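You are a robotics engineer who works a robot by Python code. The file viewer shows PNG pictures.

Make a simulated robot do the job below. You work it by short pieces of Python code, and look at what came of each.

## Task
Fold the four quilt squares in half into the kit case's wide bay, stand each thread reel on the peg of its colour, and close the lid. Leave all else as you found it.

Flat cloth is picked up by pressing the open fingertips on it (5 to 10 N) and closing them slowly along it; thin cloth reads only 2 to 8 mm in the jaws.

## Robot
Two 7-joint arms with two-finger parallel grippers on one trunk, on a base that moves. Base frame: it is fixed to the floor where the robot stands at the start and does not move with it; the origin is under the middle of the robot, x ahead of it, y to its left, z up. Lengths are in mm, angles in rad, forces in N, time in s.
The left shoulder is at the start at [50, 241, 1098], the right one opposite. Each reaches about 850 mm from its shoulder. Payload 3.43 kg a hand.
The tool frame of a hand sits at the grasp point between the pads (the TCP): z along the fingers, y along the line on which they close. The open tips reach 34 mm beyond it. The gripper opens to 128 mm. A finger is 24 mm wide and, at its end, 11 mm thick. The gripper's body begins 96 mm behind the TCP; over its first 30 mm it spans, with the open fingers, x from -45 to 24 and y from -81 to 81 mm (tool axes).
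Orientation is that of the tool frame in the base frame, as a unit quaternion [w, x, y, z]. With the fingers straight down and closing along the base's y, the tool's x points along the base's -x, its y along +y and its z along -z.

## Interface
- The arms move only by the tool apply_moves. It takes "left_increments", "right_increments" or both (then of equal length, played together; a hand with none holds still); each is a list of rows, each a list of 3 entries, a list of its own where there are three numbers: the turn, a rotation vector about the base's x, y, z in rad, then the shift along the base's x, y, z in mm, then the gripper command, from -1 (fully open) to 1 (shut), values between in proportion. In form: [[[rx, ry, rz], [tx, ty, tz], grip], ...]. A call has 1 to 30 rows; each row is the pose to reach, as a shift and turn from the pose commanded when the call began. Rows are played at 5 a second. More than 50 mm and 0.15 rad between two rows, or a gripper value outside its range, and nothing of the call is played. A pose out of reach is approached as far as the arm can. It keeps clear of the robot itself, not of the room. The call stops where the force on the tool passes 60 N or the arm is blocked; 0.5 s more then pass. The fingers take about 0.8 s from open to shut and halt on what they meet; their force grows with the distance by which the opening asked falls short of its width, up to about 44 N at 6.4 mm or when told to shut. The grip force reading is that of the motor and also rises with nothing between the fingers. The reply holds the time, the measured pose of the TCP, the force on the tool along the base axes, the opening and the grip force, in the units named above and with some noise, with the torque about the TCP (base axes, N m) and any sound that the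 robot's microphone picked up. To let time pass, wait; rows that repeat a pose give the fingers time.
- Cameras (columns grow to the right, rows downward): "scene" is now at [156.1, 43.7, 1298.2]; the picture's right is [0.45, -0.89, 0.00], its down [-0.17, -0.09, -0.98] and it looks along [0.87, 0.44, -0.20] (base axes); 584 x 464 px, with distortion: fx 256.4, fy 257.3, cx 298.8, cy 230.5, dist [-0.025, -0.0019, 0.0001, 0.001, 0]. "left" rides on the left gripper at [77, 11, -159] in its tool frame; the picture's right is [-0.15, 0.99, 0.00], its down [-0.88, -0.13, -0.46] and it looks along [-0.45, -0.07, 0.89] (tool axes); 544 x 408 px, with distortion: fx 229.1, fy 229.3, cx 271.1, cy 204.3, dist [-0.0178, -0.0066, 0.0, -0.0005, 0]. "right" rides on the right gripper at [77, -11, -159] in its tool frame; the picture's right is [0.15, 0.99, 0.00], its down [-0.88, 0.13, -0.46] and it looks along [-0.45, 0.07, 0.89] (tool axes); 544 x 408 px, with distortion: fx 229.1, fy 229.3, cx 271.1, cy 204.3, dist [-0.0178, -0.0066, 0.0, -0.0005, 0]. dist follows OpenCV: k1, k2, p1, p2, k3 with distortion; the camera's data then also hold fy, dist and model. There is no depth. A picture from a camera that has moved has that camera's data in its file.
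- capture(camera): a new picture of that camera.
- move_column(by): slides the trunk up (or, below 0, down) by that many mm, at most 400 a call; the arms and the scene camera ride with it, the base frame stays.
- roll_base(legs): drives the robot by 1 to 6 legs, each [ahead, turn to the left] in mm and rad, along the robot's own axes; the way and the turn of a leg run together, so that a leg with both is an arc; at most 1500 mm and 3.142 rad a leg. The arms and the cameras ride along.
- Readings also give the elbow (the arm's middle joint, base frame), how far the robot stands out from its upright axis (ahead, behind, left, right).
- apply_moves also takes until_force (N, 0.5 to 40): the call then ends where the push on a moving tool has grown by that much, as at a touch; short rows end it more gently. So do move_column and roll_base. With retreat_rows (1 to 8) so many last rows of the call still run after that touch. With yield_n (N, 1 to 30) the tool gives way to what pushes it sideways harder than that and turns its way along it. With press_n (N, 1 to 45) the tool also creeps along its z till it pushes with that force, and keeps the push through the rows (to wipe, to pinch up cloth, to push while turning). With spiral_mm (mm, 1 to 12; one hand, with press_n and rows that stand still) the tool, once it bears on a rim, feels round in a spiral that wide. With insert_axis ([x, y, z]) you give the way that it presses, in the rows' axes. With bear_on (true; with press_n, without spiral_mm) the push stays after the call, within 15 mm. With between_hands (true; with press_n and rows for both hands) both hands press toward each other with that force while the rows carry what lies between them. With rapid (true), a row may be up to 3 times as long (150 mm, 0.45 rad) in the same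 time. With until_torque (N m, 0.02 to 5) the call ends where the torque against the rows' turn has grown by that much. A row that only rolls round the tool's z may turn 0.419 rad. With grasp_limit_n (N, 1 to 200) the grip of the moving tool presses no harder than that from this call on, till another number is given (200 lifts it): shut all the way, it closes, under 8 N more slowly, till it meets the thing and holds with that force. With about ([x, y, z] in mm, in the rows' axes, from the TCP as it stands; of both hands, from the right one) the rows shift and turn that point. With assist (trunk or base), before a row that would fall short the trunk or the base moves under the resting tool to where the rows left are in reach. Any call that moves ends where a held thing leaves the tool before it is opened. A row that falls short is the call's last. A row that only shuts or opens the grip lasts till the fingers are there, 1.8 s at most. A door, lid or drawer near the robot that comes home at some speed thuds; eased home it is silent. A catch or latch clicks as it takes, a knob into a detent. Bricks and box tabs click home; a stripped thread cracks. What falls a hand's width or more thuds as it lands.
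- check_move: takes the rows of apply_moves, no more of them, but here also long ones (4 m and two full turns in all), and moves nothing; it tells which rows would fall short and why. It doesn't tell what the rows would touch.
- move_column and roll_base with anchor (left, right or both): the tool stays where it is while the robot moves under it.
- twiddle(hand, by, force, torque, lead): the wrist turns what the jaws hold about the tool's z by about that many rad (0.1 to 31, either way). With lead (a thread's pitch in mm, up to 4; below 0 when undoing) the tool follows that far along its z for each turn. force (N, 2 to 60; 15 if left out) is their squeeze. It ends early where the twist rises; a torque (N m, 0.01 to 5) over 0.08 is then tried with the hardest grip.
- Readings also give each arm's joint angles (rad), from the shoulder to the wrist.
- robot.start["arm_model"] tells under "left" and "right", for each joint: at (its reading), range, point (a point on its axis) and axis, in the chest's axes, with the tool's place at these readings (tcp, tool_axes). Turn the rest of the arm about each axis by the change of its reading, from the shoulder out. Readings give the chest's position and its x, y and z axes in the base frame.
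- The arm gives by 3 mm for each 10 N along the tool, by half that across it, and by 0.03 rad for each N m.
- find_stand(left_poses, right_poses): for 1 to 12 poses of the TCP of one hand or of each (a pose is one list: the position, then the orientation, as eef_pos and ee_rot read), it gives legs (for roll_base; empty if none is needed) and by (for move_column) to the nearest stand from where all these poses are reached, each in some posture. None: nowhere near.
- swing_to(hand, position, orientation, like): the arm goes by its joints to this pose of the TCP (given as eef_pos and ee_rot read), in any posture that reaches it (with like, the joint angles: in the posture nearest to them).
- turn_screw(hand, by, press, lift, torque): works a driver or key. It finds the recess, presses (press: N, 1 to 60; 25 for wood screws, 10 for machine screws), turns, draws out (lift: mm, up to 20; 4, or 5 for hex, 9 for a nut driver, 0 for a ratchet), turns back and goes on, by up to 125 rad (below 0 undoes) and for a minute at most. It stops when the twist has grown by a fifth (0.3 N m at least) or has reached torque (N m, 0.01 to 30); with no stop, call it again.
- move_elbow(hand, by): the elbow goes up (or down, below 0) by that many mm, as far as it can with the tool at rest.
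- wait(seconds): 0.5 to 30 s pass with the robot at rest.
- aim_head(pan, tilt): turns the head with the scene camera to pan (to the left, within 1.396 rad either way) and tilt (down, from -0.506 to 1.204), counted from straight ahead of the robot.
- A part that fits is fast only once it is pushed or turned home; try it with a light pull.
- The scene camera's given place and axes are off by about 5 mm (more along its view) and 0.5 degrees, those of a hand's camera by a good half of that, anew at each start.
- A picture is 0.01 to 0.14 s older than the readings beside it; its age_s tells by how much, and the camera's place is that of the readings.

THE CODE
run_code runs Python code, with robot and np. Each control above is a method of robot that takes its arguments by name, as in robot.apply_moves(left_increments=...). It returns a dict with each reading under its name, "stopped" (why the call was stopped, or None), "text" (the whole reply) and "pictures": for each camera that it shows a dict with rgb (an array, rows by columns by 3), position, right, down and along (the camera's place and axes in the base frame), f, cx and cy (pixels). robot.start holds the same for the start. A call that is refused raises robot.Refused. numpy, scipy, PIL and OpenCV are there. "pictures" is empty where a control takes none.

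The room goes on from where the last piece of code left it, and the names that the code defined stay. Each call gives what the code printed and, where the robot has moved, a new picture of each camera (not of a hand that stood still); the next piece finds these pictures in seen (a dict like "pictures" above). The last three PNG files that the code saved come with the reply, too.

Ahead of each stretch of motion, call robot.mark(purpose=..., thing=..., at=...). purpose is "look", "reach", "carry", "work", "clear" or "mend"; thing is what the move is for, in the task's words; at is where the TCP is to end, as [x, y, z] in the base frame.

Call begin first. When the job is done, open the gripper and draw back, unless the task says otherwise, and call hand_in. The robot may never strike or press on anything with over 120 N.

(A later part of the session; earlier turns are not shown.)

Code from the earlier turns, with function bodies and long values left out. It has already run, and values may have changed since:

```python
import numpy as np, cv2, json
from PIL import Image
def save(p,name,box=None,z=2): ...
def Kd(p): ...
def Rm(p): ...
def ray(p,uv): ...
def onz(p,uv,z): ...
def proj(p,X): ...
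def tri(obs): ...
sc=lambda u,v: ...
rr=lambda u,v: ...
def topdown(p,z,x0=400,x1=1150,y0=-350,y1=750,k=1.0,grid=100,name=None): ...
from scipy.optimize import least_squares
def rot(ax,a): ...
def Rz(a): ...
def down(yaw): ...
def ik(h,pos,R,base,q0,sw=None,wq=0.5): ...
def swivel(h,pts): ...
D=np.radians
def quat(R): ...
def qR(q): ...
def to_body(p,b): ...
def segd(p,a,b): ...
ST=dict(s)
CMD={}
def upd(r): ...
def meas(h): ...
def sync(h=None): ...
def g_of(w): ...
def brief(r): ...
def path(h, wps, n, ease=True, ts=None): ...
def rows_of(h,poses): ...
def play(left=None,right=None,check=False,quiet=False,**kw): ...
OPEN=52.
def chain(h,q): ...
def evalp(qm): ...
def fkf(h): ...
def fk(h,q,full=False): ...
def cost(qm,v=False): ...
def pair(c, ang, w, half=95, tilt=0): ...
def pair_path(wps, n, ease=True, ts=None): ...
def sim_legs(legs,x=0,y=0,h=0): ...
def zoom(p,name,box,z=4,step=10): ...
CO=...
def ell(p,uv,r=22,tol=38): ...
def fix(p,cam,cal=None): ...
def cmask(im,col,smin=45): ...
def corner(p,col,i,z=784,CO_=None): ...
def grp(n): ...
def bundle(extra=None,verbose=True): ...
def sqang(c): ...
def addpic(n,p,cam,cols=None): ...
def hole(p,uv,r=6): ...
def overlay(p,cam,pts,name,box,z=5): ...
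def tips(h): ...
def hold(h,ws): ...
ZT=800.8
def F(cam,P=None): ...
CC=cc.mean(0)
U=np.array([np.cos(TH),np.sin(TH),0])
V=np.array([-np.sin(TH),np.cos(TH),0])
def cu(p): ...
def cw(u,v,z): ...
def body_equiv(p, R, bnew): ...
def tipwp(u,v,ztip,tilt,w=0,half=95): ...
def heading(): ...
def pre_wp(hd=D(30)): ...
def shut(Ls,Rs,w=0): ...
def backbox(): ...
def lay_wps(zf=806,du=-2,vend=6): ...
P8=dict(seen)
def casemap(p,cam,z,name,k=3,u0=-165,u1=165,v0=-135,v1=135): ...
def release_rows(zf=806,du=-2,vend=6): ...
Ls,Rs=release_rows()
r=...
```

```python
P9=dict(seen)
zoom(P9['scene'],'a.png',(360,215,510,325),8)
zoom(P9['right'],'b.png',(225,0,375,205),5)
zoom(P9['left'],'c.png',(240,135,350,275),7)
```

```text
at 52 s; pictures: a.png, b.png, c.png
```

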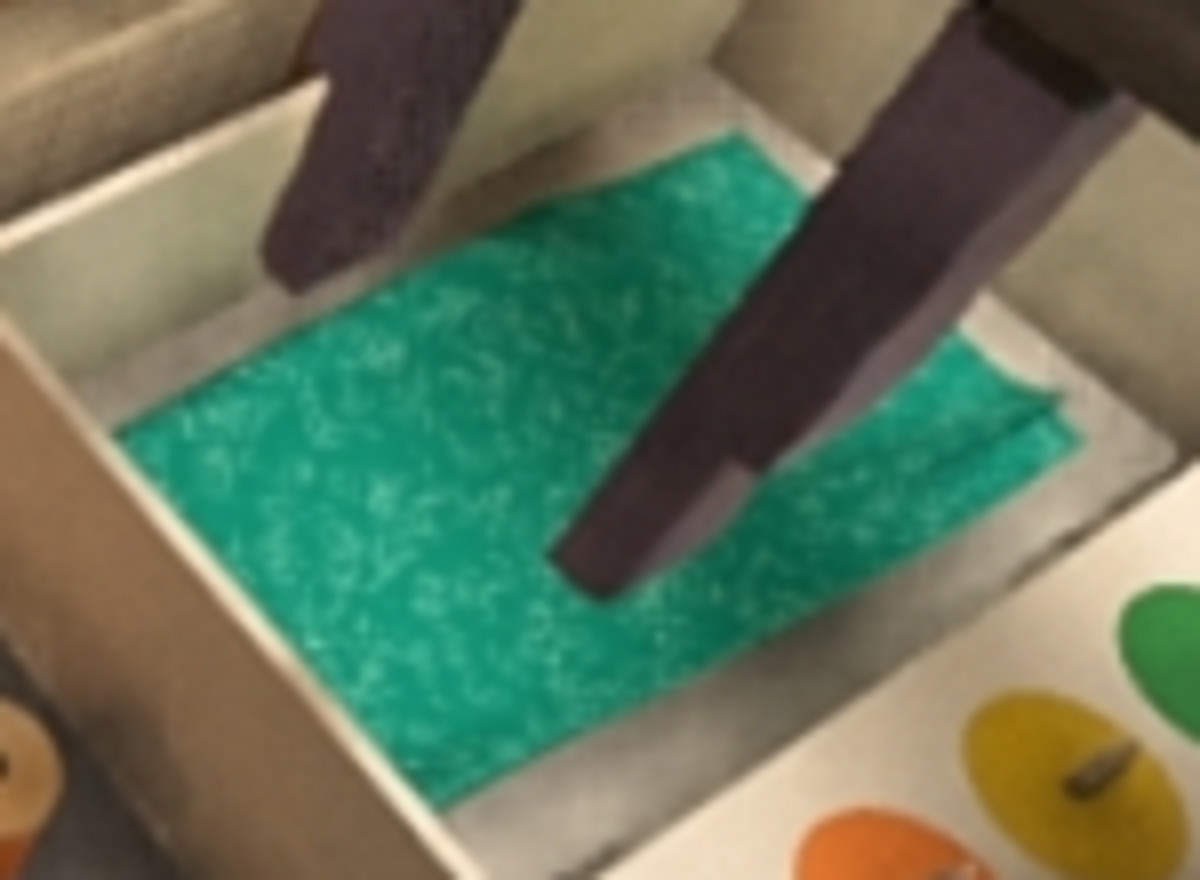

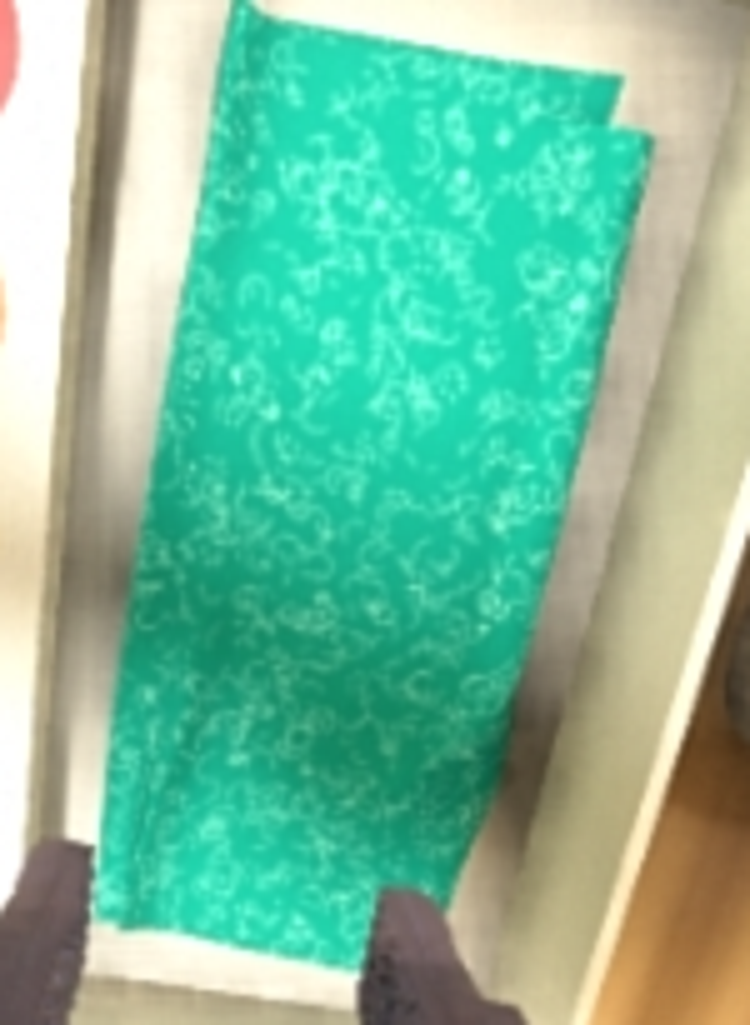

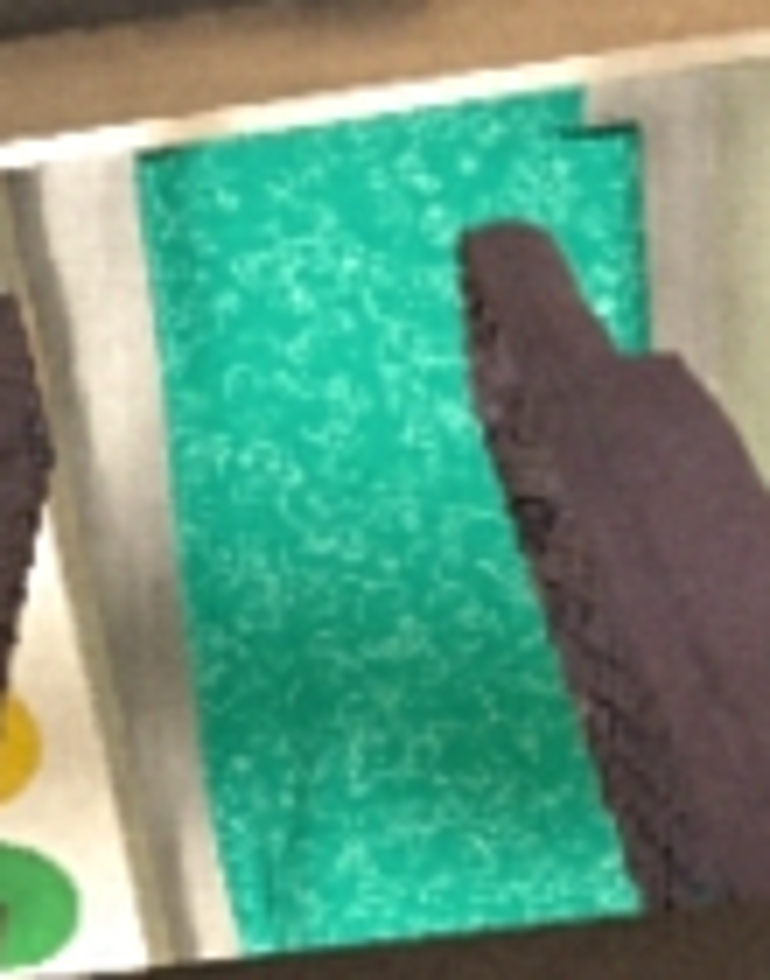

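```python
robot.mark(purpose='reach',thing='purple quilt square',at=[840,270,836])
r=upd(robot.roll_base(legs=[[0,float(D(-12)-heading())]])); brief(r); sync()
r=upd(robot.aim_head(pan=0.0,tilt=0.85))
pc=np.array([[*x,ZT] for x in CO['purple']]); ap=sqang(pc); ep=np.array([np.sin(ap),-np.cos(ap),0]); print(pc,np.degrees(ap))
c=pc.mean(0)-75*ep; c[2]=900
c2=c.copy(); c2[2]=840
Ls,Rs=pair_path([((CMD['left'][0]+CMD['right'][0])/2*.4+c*.6+[0,0,20],ap+D(12),OPEN),(c2,ap,OPEN)],13); r=play(Ls,Rs,check=True)
for i in range(0,13,2): print(cu(Ls[i][0]),cu(Ls[i][0]+Ls[i][1]@[90,11,-159]))
```

```text
t 54.9 stopped None
 left [680.0, 227.7, 1008.9] yaw 135.5 z [ 0.  0. -1.] F [0.7, 2.4, 1.5] w 53.3 g 0.1 q [ 2.23  0.18 -1.84  1.68  2.2  -1.41  0.78]
 right [815.9, 94.8, 1009.0] yaw 135.6 z [ 0.  0. -1.] F [0.8, 0.0, 0.2] w 50.2 g 0.2 q [ 2.12  0.28 -2.03  1.2   2.16 -1.52  1.35]
 base [307.1, 309.7, -0.199] chest [309.3, 310.8, 1098.8] ['stops so far: 1']
[[ 796.6   300.53  800.8 ]
 [ 772.23   53.48  800.8 ]
 [1023.76   26.13  800.8 ]
 [1048.13  273.19  800.8 ]] 84.08021560967757
every row is in reach
[ -77.5 -227.7 1008.6] [-135.6 -158.1 1167.6]
[ -51.  -212.8 1003.4] [ -94.2 -133.2 1162.4]
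[ -17.5 -199.7  989.5] [ -42.6 -112.5 1148.5]
[  15.2 -191.   967.9] [   6.1 -100.8 1126.9]
[  42.3 -185.9  932.5] [  44.3  -95.3 1091.5]
[  62.8 -182.8  881.2] [  71.9  -92.6 1040.2]
[  74.8 -181.   840. ] [ 86.9 -91.1 999. ]
at 56 s; pictures: scene, right, left
```

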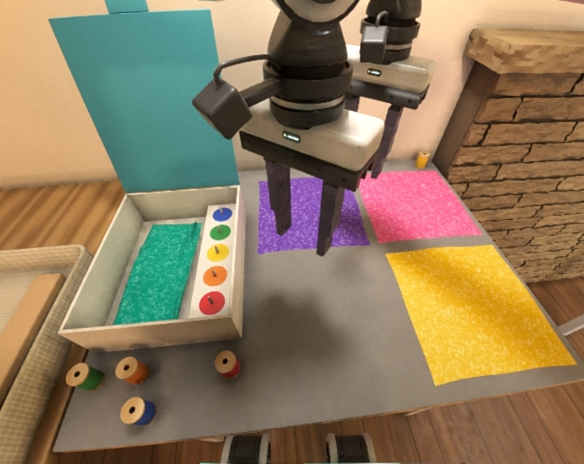

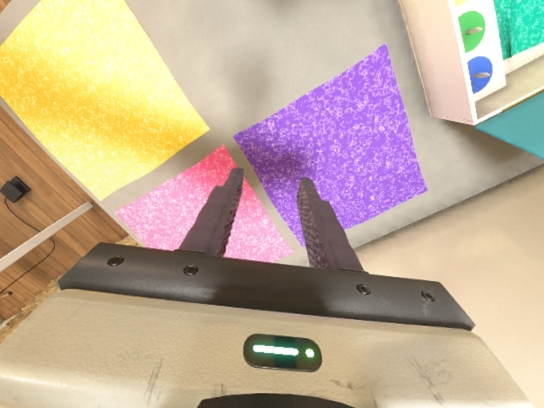

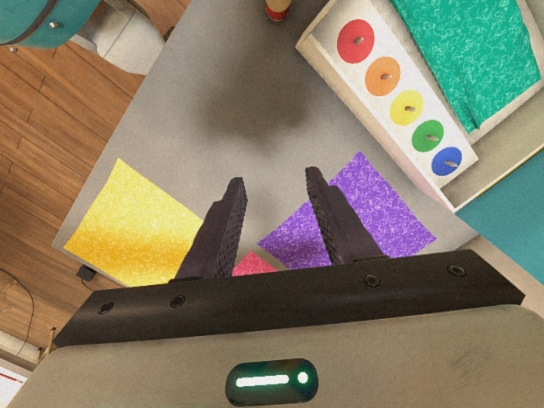

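```python
robot.mark(purpose='reach',thing='purple quilt square',at=Ls[-1][0].tolist())
c2[2]=838.5
Ls,Rs=pair_path([((CMD['left'][0]+CMD['right'][0])/2*.4+c*.6+[0,0,20],ap+D(12),OPEN),(c2,ap,OPEN)],13)
r=play(Ls,Rs)
def drag(d,n=10,still=3,N=6):
    t=np.r_[np.zeros(still),np.arange(1,n+1)/n]; t=0.5*t+0.5*(3*t*t-2*t**3)
    o={h:[(CMD[h][0]+np.array(d)*k,CMD[h][1],CMD[h][2]) for k in t] for h in CMD}
    return play(o['left'],o['right'],press_n=N)
robot.mark(purpose='work',thing='purple quilt square',at=(CMD['left'][0]-100*ep).tolist())
r=drag(-100*ep)
print(r['left_wrist_torque'],r['right_wrist_torque'])
```

```text
t 59.4 stopped None
 left [845.4, 265.8, 838.4] yaw 84.2 z [ 0.  0. -1.] F [1.2, 0.9, 2.2] w 53.3 g 0.0 q [ 1.74  0.22 -1.93  1.26  1.83 -1.32 -0.5 ]
 right [825.6, 76.1, 838.5] yaw 84.0 z [-0.  0. -1.] F [-0.7, 0.0, 0.3] w 50.2 g 0.1 q [ 1.86  0.3  -2.16  1.26  2.01 -1.21  2.27]
 base [307.1, 309.8, -0.199] chest [309.3, 310.9, 1098.8] ["left joints allow a turn about the tool's z of: [2.443, -3.665]", "right joints allow a turn about the tool's z of: [0.873, -5.236]", 'stops so far: 1']
t 62.4 stopped None
 left [746.2, 275.5, 835.7] yaw 84.2 z [ 0.01 -0.   -1.  ] F [2.1, 0.9, 7.4] w 51.2 g 0.1 q [ 1.79  0.34 -1.93  1.72  1.74 -1.26 -0.15]
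 right [727.9, 87.5, 835.1] yaw 84.1 z [ 0.01  0.   -1.  ] F [1.9, -0.4, 5.4] w 52.5 g 0.0 q [ 1.98  0.48 -2.2   1.77  1.87 -1.1   2.58]
 base [307.1, 309.8, -0.199] chest [309.1, 311.0, 1098.8] ["left joints allow a turn about the tool's z of: [2.793, -3.491]", "right joints allow a turn about the tool's z of: [0.524, -5.585]", 'stops so far: 1']
[-0.06, 0.07, 0.11] [0.37, -0.06, 0.09]
at 62 s; pictures: scene, right, left
```

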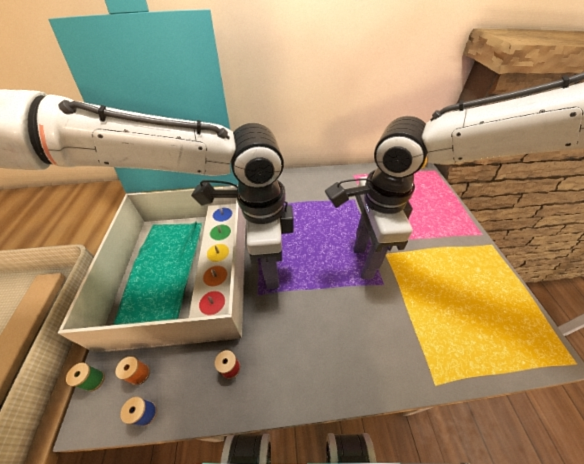

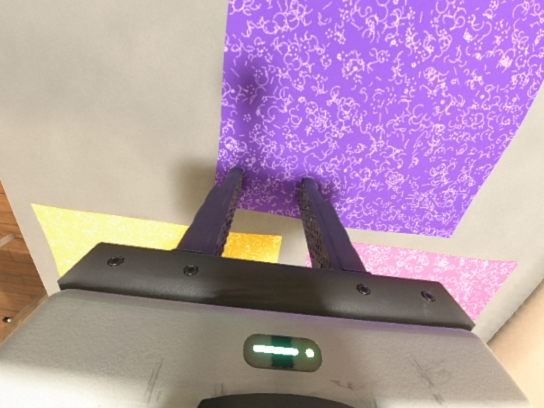

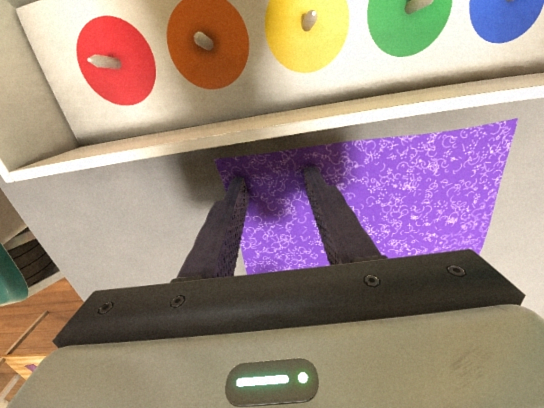

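```python
def edge_pts(q,C,i,z=None,rng=16):
    z=z or ZT; im=q['rgb'].astype('f4'); A=np.array(C[i][:2]); B=np.array(C[(i+1)%4][:2]); cen=np.mean(C,0)[:2]
    Ln=np.linalg.norm(B-A); d=(B-A)/Ln; n=np.array([-d[1],d[0]]); n*=np.sign(n@(cen-A)); bs=np.arange(-rng,rng+.1,.5); out=[]
    for t in np.arange(8,Ln-8,4):
        prs=[];ok=True
        for e_ in(-1,0,1):
            uv=proj(q,np.c_[A+d*(t+e_)+bs[:,None]*n,np.full(len(bs),z)]).astype('f4')
            if uv.min()<1 or uv[:,0].max()>im.shape[1]-2 or uv[:,1].max()>im.shape[0]-2: ok=False;break
            prs.append(cv2.remap(im,uv[:,:1],uv[:,1:],cv2.INTER_LINEAR)[:,0])
        if not ok: continue
        pr_=np.mean(prs,0)
        cc=pr_-pr_.mean(1,keepdims=True); ins=cc[-8:].mean(0); g=cc@ins/np.linalg.norm(ins); hi=g[-8:].mean(); lo=g.min()
        if hi-lo<25 or hi<35 or pr_.sum(1).min()<0.42*pr_[-8:].sum(1).mean(): continue
        k=np.argmin(g); up=np.where(g[k:]>(hi+lo)/2)[0]
        if not len(up) or up[0]==0: continue
        m=k+up[0]; out.append(A+d*t+n*(bs[m-1]+.5*((hi+lo)/2-g[m-1])/(g[m]-g[m-1])))
    return np.array(out).reshape(-1,2)
def fit_square(C,P=None,cams=('left','right','scene'),name='a.png'):
    P=P or seen; C=np.array(C)[:,:2]; E=[]
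    for i in range(4): E.append(np.concatenate([edge_pts(fix(P[c],c),C,i) for c in cams]))
    c0=C.mean(0); a0=sqang(C)
    def f(x):
        d=np.array([np.cos(x[2]),np.sin(x[2])]); e_=np.array([d[1],-d[0]]); r=[]
        for Ei,n,hh in zip(E,(-e_,-d,e_,d),(x[3],x[4],x[3],x[4])): r.append((Ei-x[:2])@n-hh)
        return np.r_[np.concatenate(r),(x[3]-125)*.3,(x[4]-125)*.3]
    x=least_squares(f,[*c0,a0,125,125],loss='cauchy',f_scale=1.5).x
    print('centre',x[:2],'ang %.2f'%np.degrees(x[2]),'half',x[3:],[len(e_) for e_ in E],'med res %.2f'%np.median(abs(f(x))))
    d=np.array([np.cos(x[2]),np.sin(x[2])]); e_=np.array([d[1],-d[0]])
    W=170;k=2; ims=[]
    for c in cams:
        im=topdown(fix(P[c],c),ZT,x[0]-W,x[0]+W,x[1]-W,x[1]+W,1.5,0); px=lambda p:(int((x[1]+W-p[1])*1.5),int((x[0]+W-p[0])*1.5))
        Q=[x[:2]+sa*x[3]*e_+sb*x[4]*d for sa,sb in((-1,1),(-1,-1),(1,-1),(1,1))]
        for i in range(4): cv2.line(im,px(Q[i]),px(Q[(i+1)%4]),(0,0,0),1)
        cv2.line(im,px(x[:2]+125*d),px(x[:2]-125*d),(255,0,0),1); ims.append(im)
    Image.fromarray(np.hstack(ims)).save(name)
    return np.array([x[0],x[1],ZT]),x[2]
cq,aq=fit_square(pc-100*ep)
```

```text
centre [813.5  171.84] ang 83.14 half [124.7  124.47] [71, 38, 87, 34] med res 0.66
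at 62 s; pictures: a.png
```

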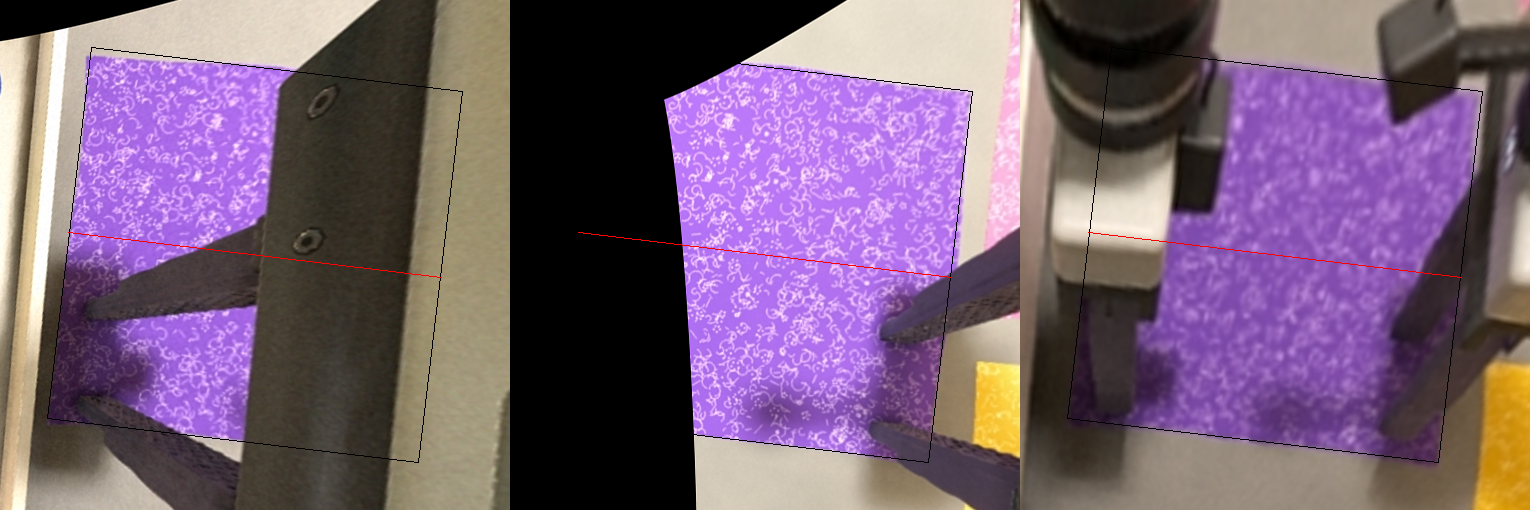

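```python
cq=np.array([812.2,172.3,ZT]); aq=D(84.0)
m=(CMD['left'][0]+CMD['right'][0])/2
def at(c,z): return np.array([c[0],c[1],z])
Ls,Rs=pair_path([(at(m*.93+cq*.07,852),aq,OPEN),(at(m*.1+cq*.9,853),aq,OPEN),(at(cq,838.5),aq,OPEN)],8)
robot.mark(purpose='reach',thing='purple quilt square',at=Ls[-1][0].tolist())
r=play(Ls,Rs); t0=(np.array(r['left_wrist_torque']),np.array(r['right_wrist_torque']))
r=play([Ls[-1]]*5,[Rs[-1]]*5,press_n=9)
print(t0,r['left_wrist_torque'],r['right_wrist_torque'],r['left_ee_rot'],r['right_ee_rot'])
```

```text
t 64.7 stopped None
 left [821.4, 267.2, 836.5] yaw 84.2 z [-0.01  0.   -1.  ] F [0.5, 0.2, 0.6] w 51.2 g 0.0 q [ 1.74  0.26 -1.91  1.37  1.8  -1.33 -0.42]
 right [800.1, 77.1, 835.1] yaw 84.1 z [-0. -0. -1.] F [-0.4, 1.6, 0.7] w 49.9 g 0.0 q [ 1.88  0.36 -2.15  1.41  1.96 -1.18  2.36]
 base [307.1, 309.8, -0.199] chest [309.4, 310.9, 1098.0] ["left joints allow a turn about the tool's z of: [2.443, -3.665]", "right joints allow a turn about the tool's z of: [0.698, -5.411]", 'stops so far: 1']
t 66.3 stopped None
 left [821.3, 267.1, 835.7] yaw 84.2 z [ 0. -0. -1.] F [-1.5, 2.0, 9.1] w 51.2 g 0.0 q [ 1.74  0.26 -1.91  1.37  1.79 -1.32 -0.41]
 right [800.2, 77.8, 834.9] yaw 83.9 z [-0.   -0.01 -1.  ] F [-1.2, 0.5, 8.6] w 51.5 g 0.1 q [ 1.88  0.36 -2.15  1.4   1.96 -1.19  2.36]
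 base [307.1, 309.8, -0.199] chest [308.0, 311.2, 1098.1] ["left joints allow a turn about the tool's z of: [2.443, -3.491]", "right joints allow a turn about the tool's z of: [0.698, -5.411]", 'stops so far: 1']
(array([-0.07,  0.07,  0.05]), array([-0.04, -0.17,  0.1 ])) [-0.03, -0.12, 0.22] [0.07, -0.18, -0.05] [0.001, 0.742, 0.67, 0.001] [0.002, 0.744, 0.669, -0.003]
at 66 s; pictures: scene, right, left
```

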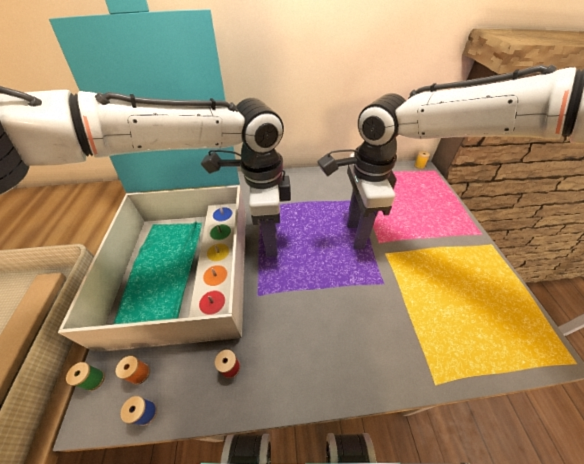

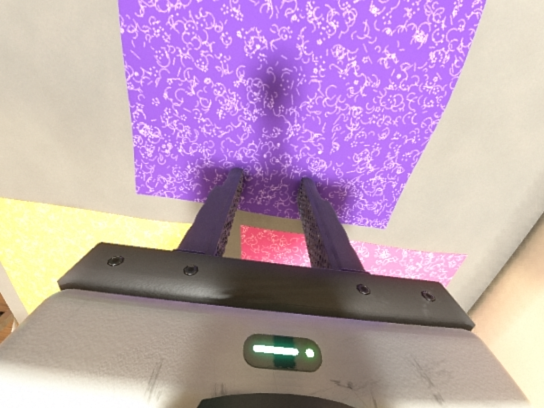

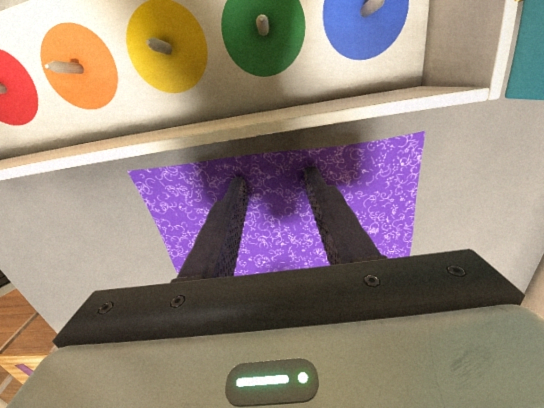

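```python
WS=[45,38,31,24,17,10,0,0]
robot.mark(purpose='work',thing='purple quilt square',at=CMD['left'][0].tolist())
r=play(hold('left',WS),hold('right',WS),press_n=9)
def wings(cq,aq,P=None):
    d=np.array([np.cos(aq),np.sin(aq),0]); e_=np.array([d[1],-d[0],0]); P=P or {c:robot.capture(camera=c)['pictures'][c] for c in('left','right')}
    C=np.array([cq+sa*104*e_+sb*125*d for sa,sb in((-1,1),(-1,-1),(1,-1),(1,1))])
    for h,sg in(('left',1),('right',-1)):
        o=[]
        for i in(0,2):
            E=edge_pts(fix(P[h],h),C,i,rng=24)-cq[:2]; k=(E@d[:2])*sg>70
            o.append((np.median(E[k]@e_[:2]).round(1),int(k.sum())) if k.any() else None)
        print(h,o)
wings(cq,aq)
```

```text
t 79.1 stopped None
 left [820.8, 266.0, 836.8] yaw 83.8 z [-0.   -0.01 -1.  ] F [0.9, -2.3, 8.6] w 2.1 g 11.0 q [ 1.73  0.26 -1.9   1.38  1.79 -1.32 -0.42]
 right [800.7, 78.4, 835.3] yaw 83.8 z [ 0.  0. -1.] F [-0.2, 2.0, 8.5] w 7.0 g 34.6 q [ 1.87  0.36 -2.14  1.4   1.95 -1.19  2.36]
 base [307.1, 309.8, -0.199] chest [308.4, 311.1, 1098.0] ["left joints allow a turn about the tool's z of: [2.443, -3.491]", "right joints allow a turn about the tool's z of: [0.698, -5.411]", 'stops so far: 1']
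left [(np.float64(-98.7), 12), (np.float64(99.4), 12)]
right [(np.float64(-102.9), 12), (np.float64(100.0), 12)]
at 79 s; pictures: scene, right, left
```

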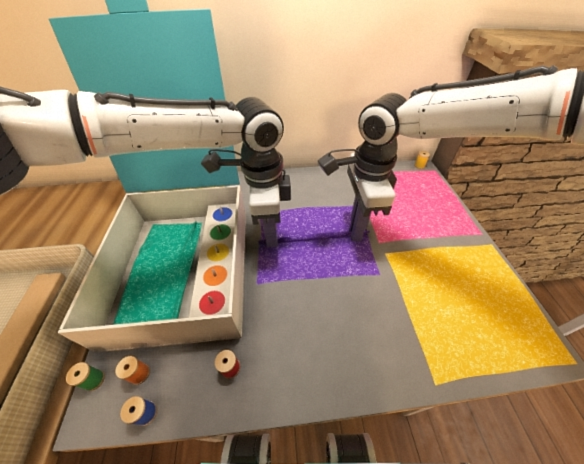

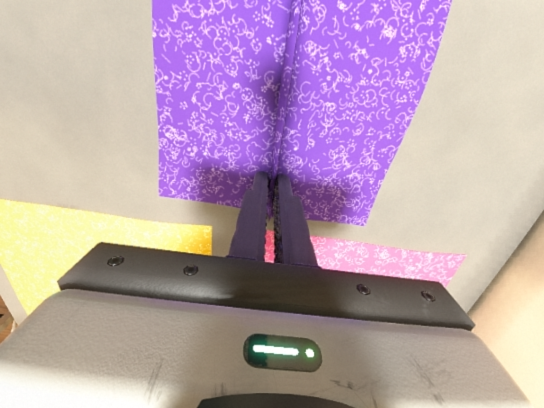

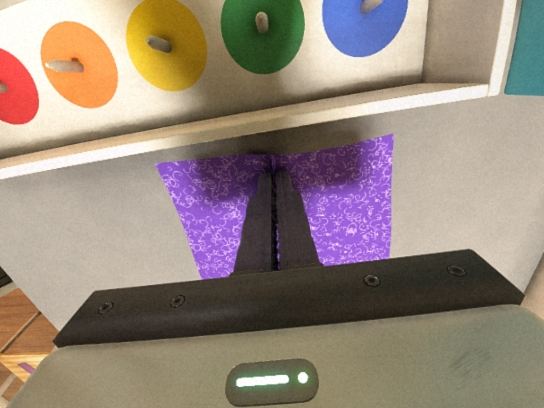

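```python
HD=D(26)
def lift_rows(n=16):
    m=(CMD['left'][0]+CMD['right'][0])/2; w=pre_wp(HD); d=CMD['left'][0]-CMD['right'][0]; a=np.arctan2(d[1],d[0])
    return shut(*pair_path([(at(m*.92+w[0]*.08,955),a,0),w],n))
Ls,Rs=lift_rows(); r=play(Ls,Rs,check=True)
if 'every row' in r['text']:
    robot.mark(purpose='carry',thing='purple quilt square',at=cw(-95,6,862).tolist())
    r=play(Ls,Rs)
    def dry_lay(hd,zf):
        cp=np.array(ST['chest position']); dl=heading()-hd
        wps=[(cp+Rz(dl)@(w[0]-cp),w[1]+dl,*w[2:]) for w in lay_wps(zf)]
        Ls,Rs=shut(*pair_path(wps,24,ts=[.24,.5,.64,.84,1])); return play(Ls,Rs,check=True)
    for hd in(22,24,26): print(hd); dry_lay(D(hd),814)
```

```text
every row is in reach
t 82.8 stopped None
 left [682.4, 253.4, 1057.3] yaw 137.4 z [-0. -0. -1.] F [4.8, -0.6, 0.8] w 2.1 g 10.5 q [ 2.25  0.27 -1.75  1.66  2.23 -1.55  0.78]
 right [820.8, 122.7, 1056.1] yaw 137.5 z [-0.   -0.01 -1.  ] F [-2.5, 2.0, -0.5] w 2.1 g 12.0 q [ 2.08  0.2  -1.84  1.04  2.08 -1.7   1.34]
 base [307.1, 309.8, -0.199] chest [309.4, 310.9, 1098.9] ["left joints allow a turn about the tool's z of: [4.014, -2.618]", "right joints allow a turn about the tool's z of: [1.745, -4.363]", 'stops so far: 1']
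22
every row is in reach
24
every row is in reach
26
every row is in reach
at 83 s; pictures: scene, right, left
```

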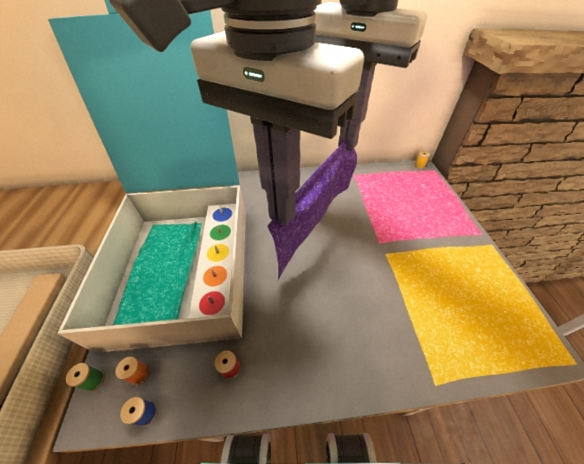

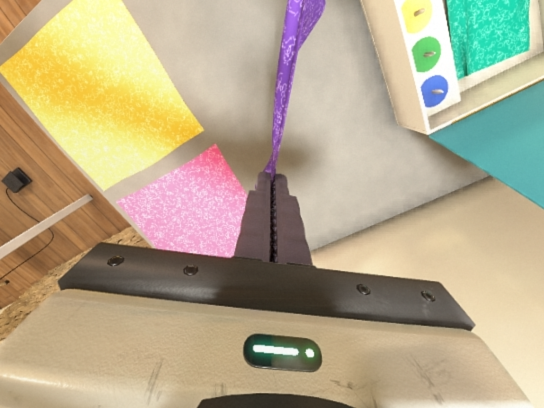

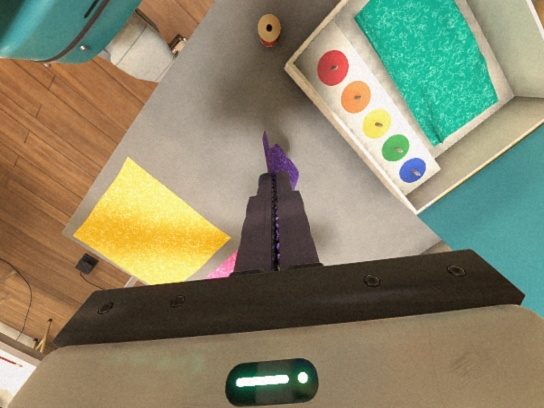

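```python
P10=dict(seen)
zoom(P10['scene'],'a.png',(240,110,390,300),6)
zoom(P10['right'],'b.png',(220,0,360,230),4)
zoom(P10['left'],'c.png',(230,110,330,240),7)
```

```text
at 83 s; pictures: a.png, b.png, c.png
```

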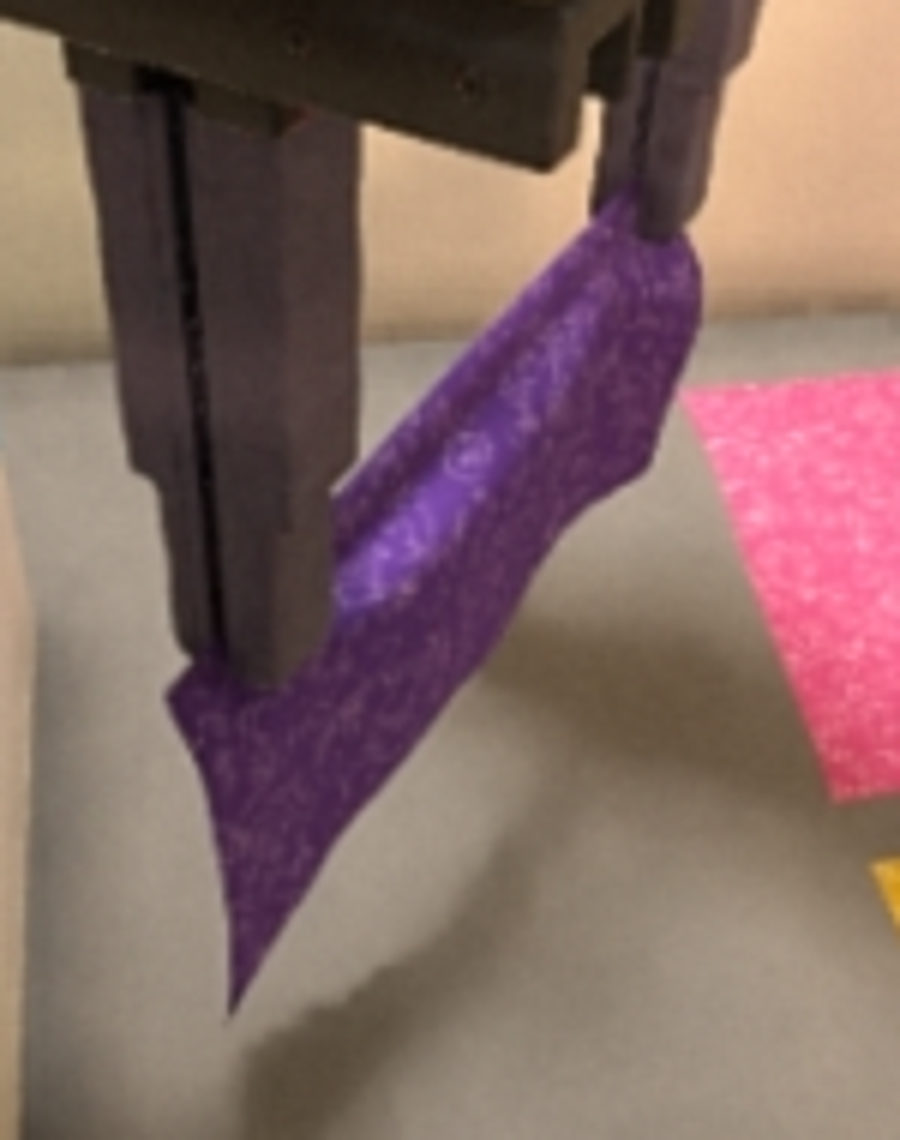

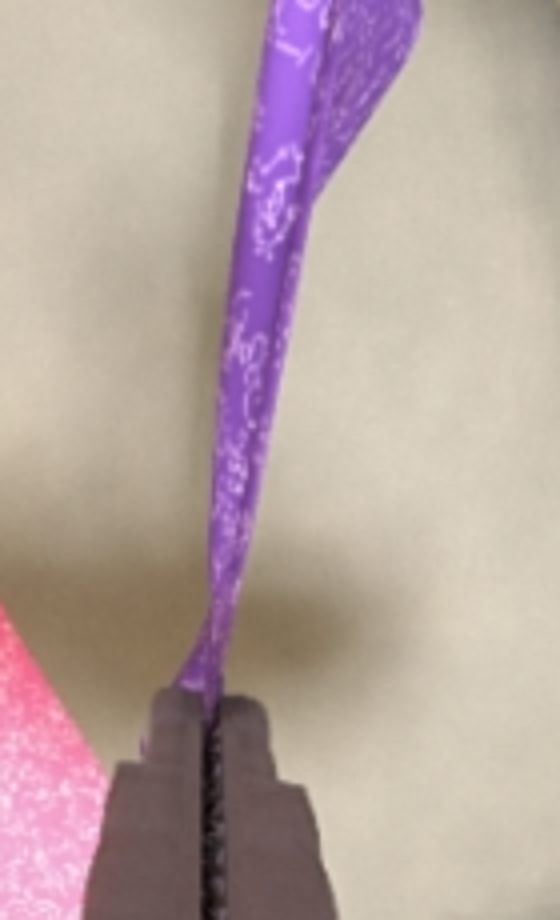

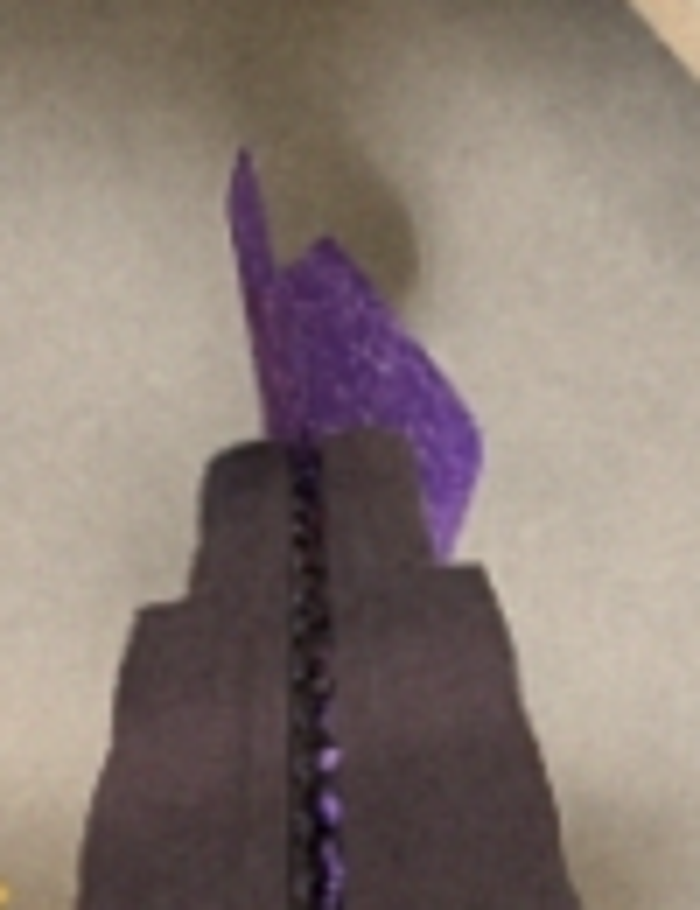

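```python
X,e_=tri([(F('scene'),(278.3,279.5)),(F('left'),(264.3,130.5))]); T,R=meas('left'); print(R.T@(X-T),e_)
robot.mark(purpose='carry',thing='purple quilt square',at=cw(-95,-4,866).tolist())
r=upd(robot.roll_base(legs=[[0,float(D(24.5)-heading())]])); brief(r); sync()
print(cu(meas('left')[0]),cu(meas('right')[0]),np.degrees(heading()))
```

```text
[ 32.27  -8.11 134.66] [[0.0, -0.0], [0.0, -0.0]]
t 85.9 stopped None
 left [643.9, 485.8, 1057.3] yaw 173.8 z [-0.01 -0.   -1.  ] F [2.6, 2.0, 1.9] w 2.1 g 10.7 q [ 2.25  0.27 -1.74  1.65  2.23 -1.55  0.78]
 right [832.5, 462.6, 1056.3] yaw 173.8 z [-0.   -0.01 -1.  ] F [-2.1, 0.8, 0.3] w 2.1 g 12.4 q [ 2.08  0.2  -1.84  1.04  2.08 -1.7   1.35]
 base [308.3, 311.2, 0.434] chest [309.4, 310.9, 1098.9] ['stops so far: 1']
[-145.9   19.9 1057.3] [  44.    14.1 1056.3] 24.948012998732384
at 86 s; pictures: scene, right, left
```

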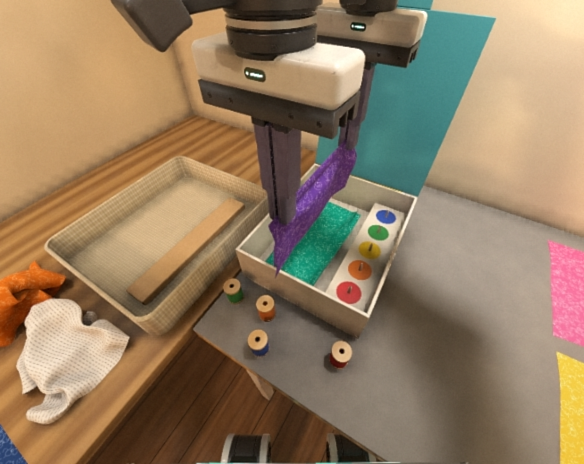

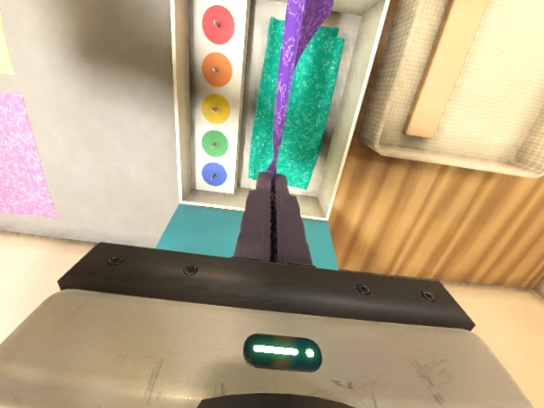

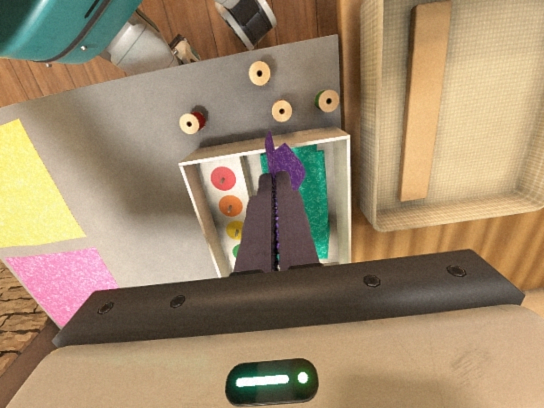

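```python
def lay_wps(zf=806,du=-2,vend=6,half=95):
    return [tipwp(-6+du,60,1008,D(-5),0,half),tipwp(du,97,zf+126,D(-10),0,half),tipwp(du,82,zf+92,D(-12),0,half),tipwp(du,38,zf+46,D(-15),0,half),tipwp(du,vend,zf+18,D(-15),0,half)]
Ls,Rs=shut(*pair_path(lay_wps(811,0,1,93.5),24,ts=[.24,.5,.64,.84,1])); r=play(Ls,Rs,check=True)
def casepics(z,name='a.png'):
    Pn={c:robot.capture(camera=c)['pictures'][c] for c in('left','right','scene')}
    Image.fromarray(np.hstack([casemap(Pn[c],c,z,None,2) for c in('left','right','scene')])).save(name); return Pn
if 'every row' in r['text']:
    robot.mark(purpose='carry',thing='purple quilt square',at=Ls[-1][0].tolist())
    r=play(Ls,Rs)
    print(cu(meas('left')[0]),cu(meas('right')[0])); Pn=casepics(815)
```

```text
every row is in reach
t 92.4 stopped None
 left [694.0, 453.4, 862.0] yaw 174.6 z [ 0.02  0.25 -0.97] F [1.5, 0.5, 3.9] w 2.1 g 10.3 q [ 1.97 -0.12 -2.01  1.55  1.87 -1.34  1.  ]
 right [879.3, 436.6, 861.9] yaw 174.7 z [ 0.02  0.25 -0.97] F [-1.0, -0.2, -0.2] w 2.1 g 11.7 q [ 1.78  0.52 -1.93  1.39  1.86 -1.11  1.32]
 base [308.3, 311.2, 0.436] chest [309.4, 310.9, 1098.5] ["left joints allow a turn about the tool's z of: [4.014, -2.094]", "right joints allow a turn about the tool's z of: [1.745, -4.363]", 'stops so far: 1']
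[-93.1  -7.8 862. ] [ 93.   -7.6 861.9]
at 92 s; pictures: scene, right, left, a.png
```

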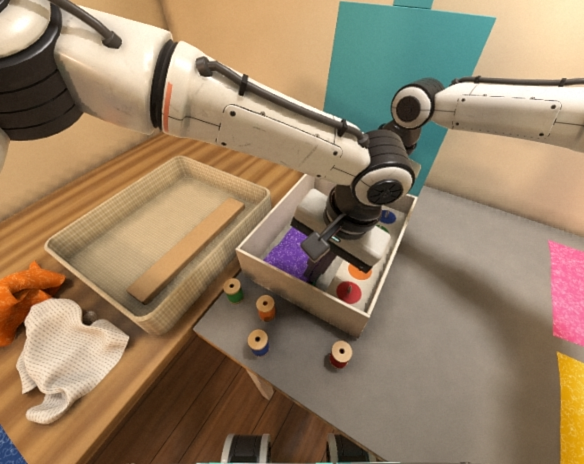

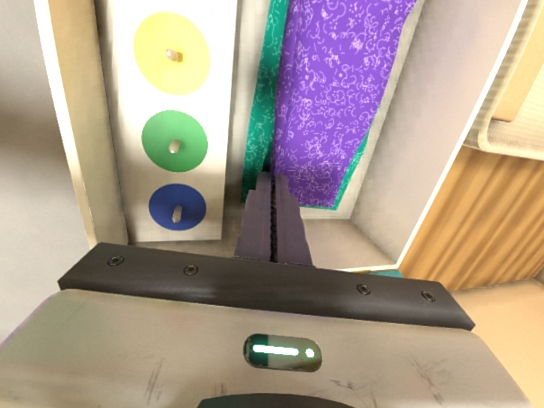

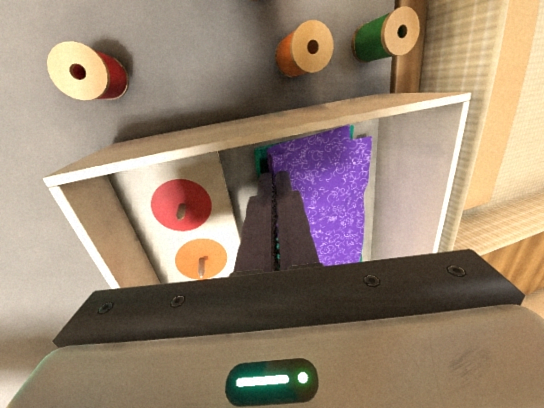

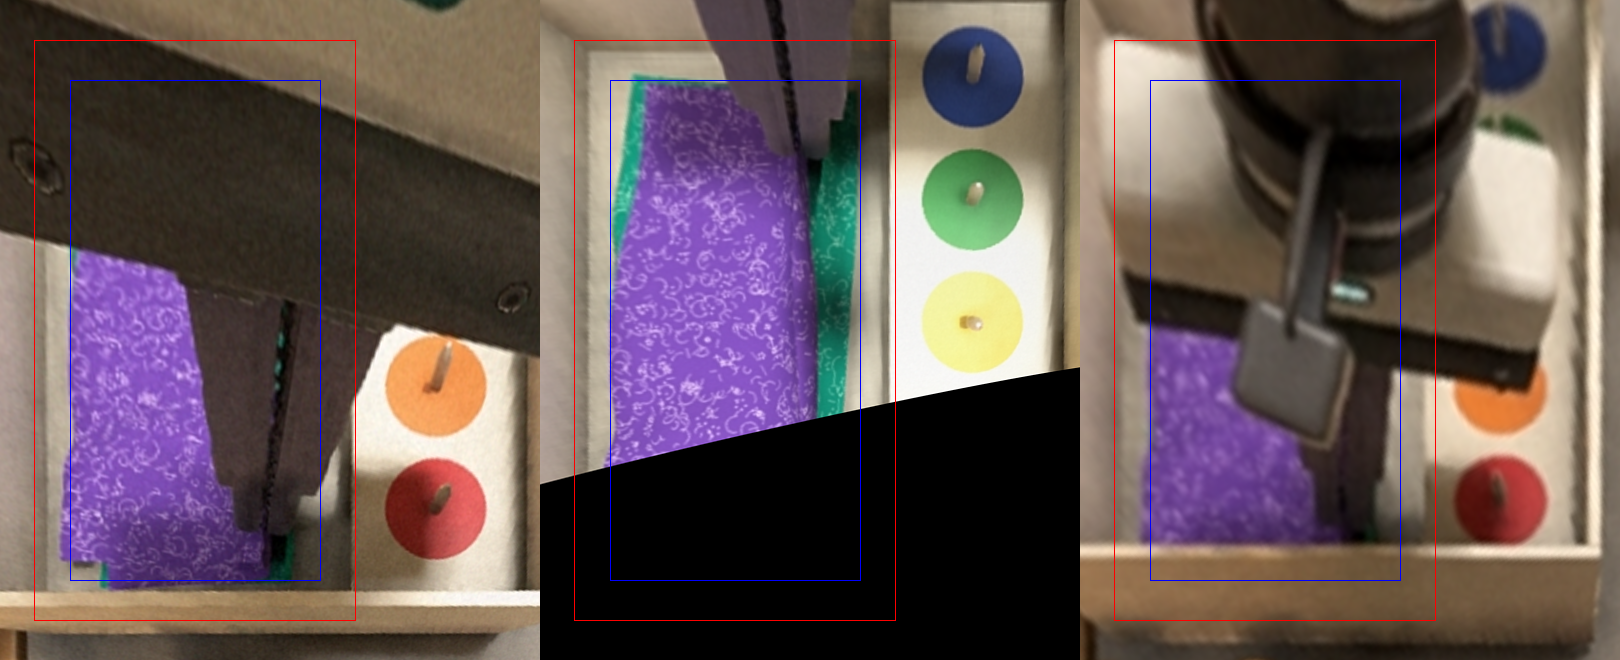

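```python
def release_rows(zf=806,du=-2,vend=6,half=95,sweep=8):
    a1=[pair(*tipwp(du,vend-2,zf+17,D(-15),22,half)),pair(*tipwp(du,vend-5,zf+15,D(-15),22,half))]
    keep={h:list(CMD[h]) for h in CMD}
    CMD['left']=list(a1[-1][0]); CMD['right']=list(a1[-1][1])
    Ls,Rs=pair_path([tipwp(du,vend-sweep,max(zf+18,832),D(-12),22,half),tipwp(du,vend-sweep-14,max(zf+42,850),D(-12),30,half),tipwp(du-12,5,945,D(-4),OPEN),tipwp(-45,15,975,0,OPEN)],12,ts=[.15,.35,.75,1])
    CMD.update(keep)
    return [x[0] for x in a1]+Ls,[x[1] for x in a1]+Rs
Ls,Rs=release_rows(811,0,1,93.5,10); r=play(Ls,Rs,check=True)
if 'every row' in r['text']:
    robot.mark(purpose='clear',thing='purple quilt square',at=Ls[-1][0].tolist())
    r=play(Ls,Rs); Pn=casepics(816); zoom(Pn['scene'],'b.png',(230,160,430,340),6)
```

```text
every row is in reach
t 95.7 stopped None
 left [649.7, 480.2, 1009.0] yaw 174.5 z [ 0.  0. -1.] F [-1.3, 0.6, 1.5] w 52.0 g 0.1 q [ 2.15  0.26 -1.75  1.72  2.12 -1.48  0.85]
 right [838.5, 462.6, 1009.4] yaw 174.7 z [ 0.  0. -1.] F [0.6, -0.6, -0.1] w 52.0 g 0.0 q [ 2.02  0.24 -1.87  1.13  2.04 -1.59  1.36]
 base [308.3, 311.2, 0.436] chest [309.6, 310.7, 1099.8] ["left joints allow a turn about the tool's z of: [4.014, -2.618]", "right joints allow a turn about the tool's z of: [1.745, -4.363]", 'stops so far: 1']
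at 96 s; pictures: scene, right, left, a.png, b.png
```

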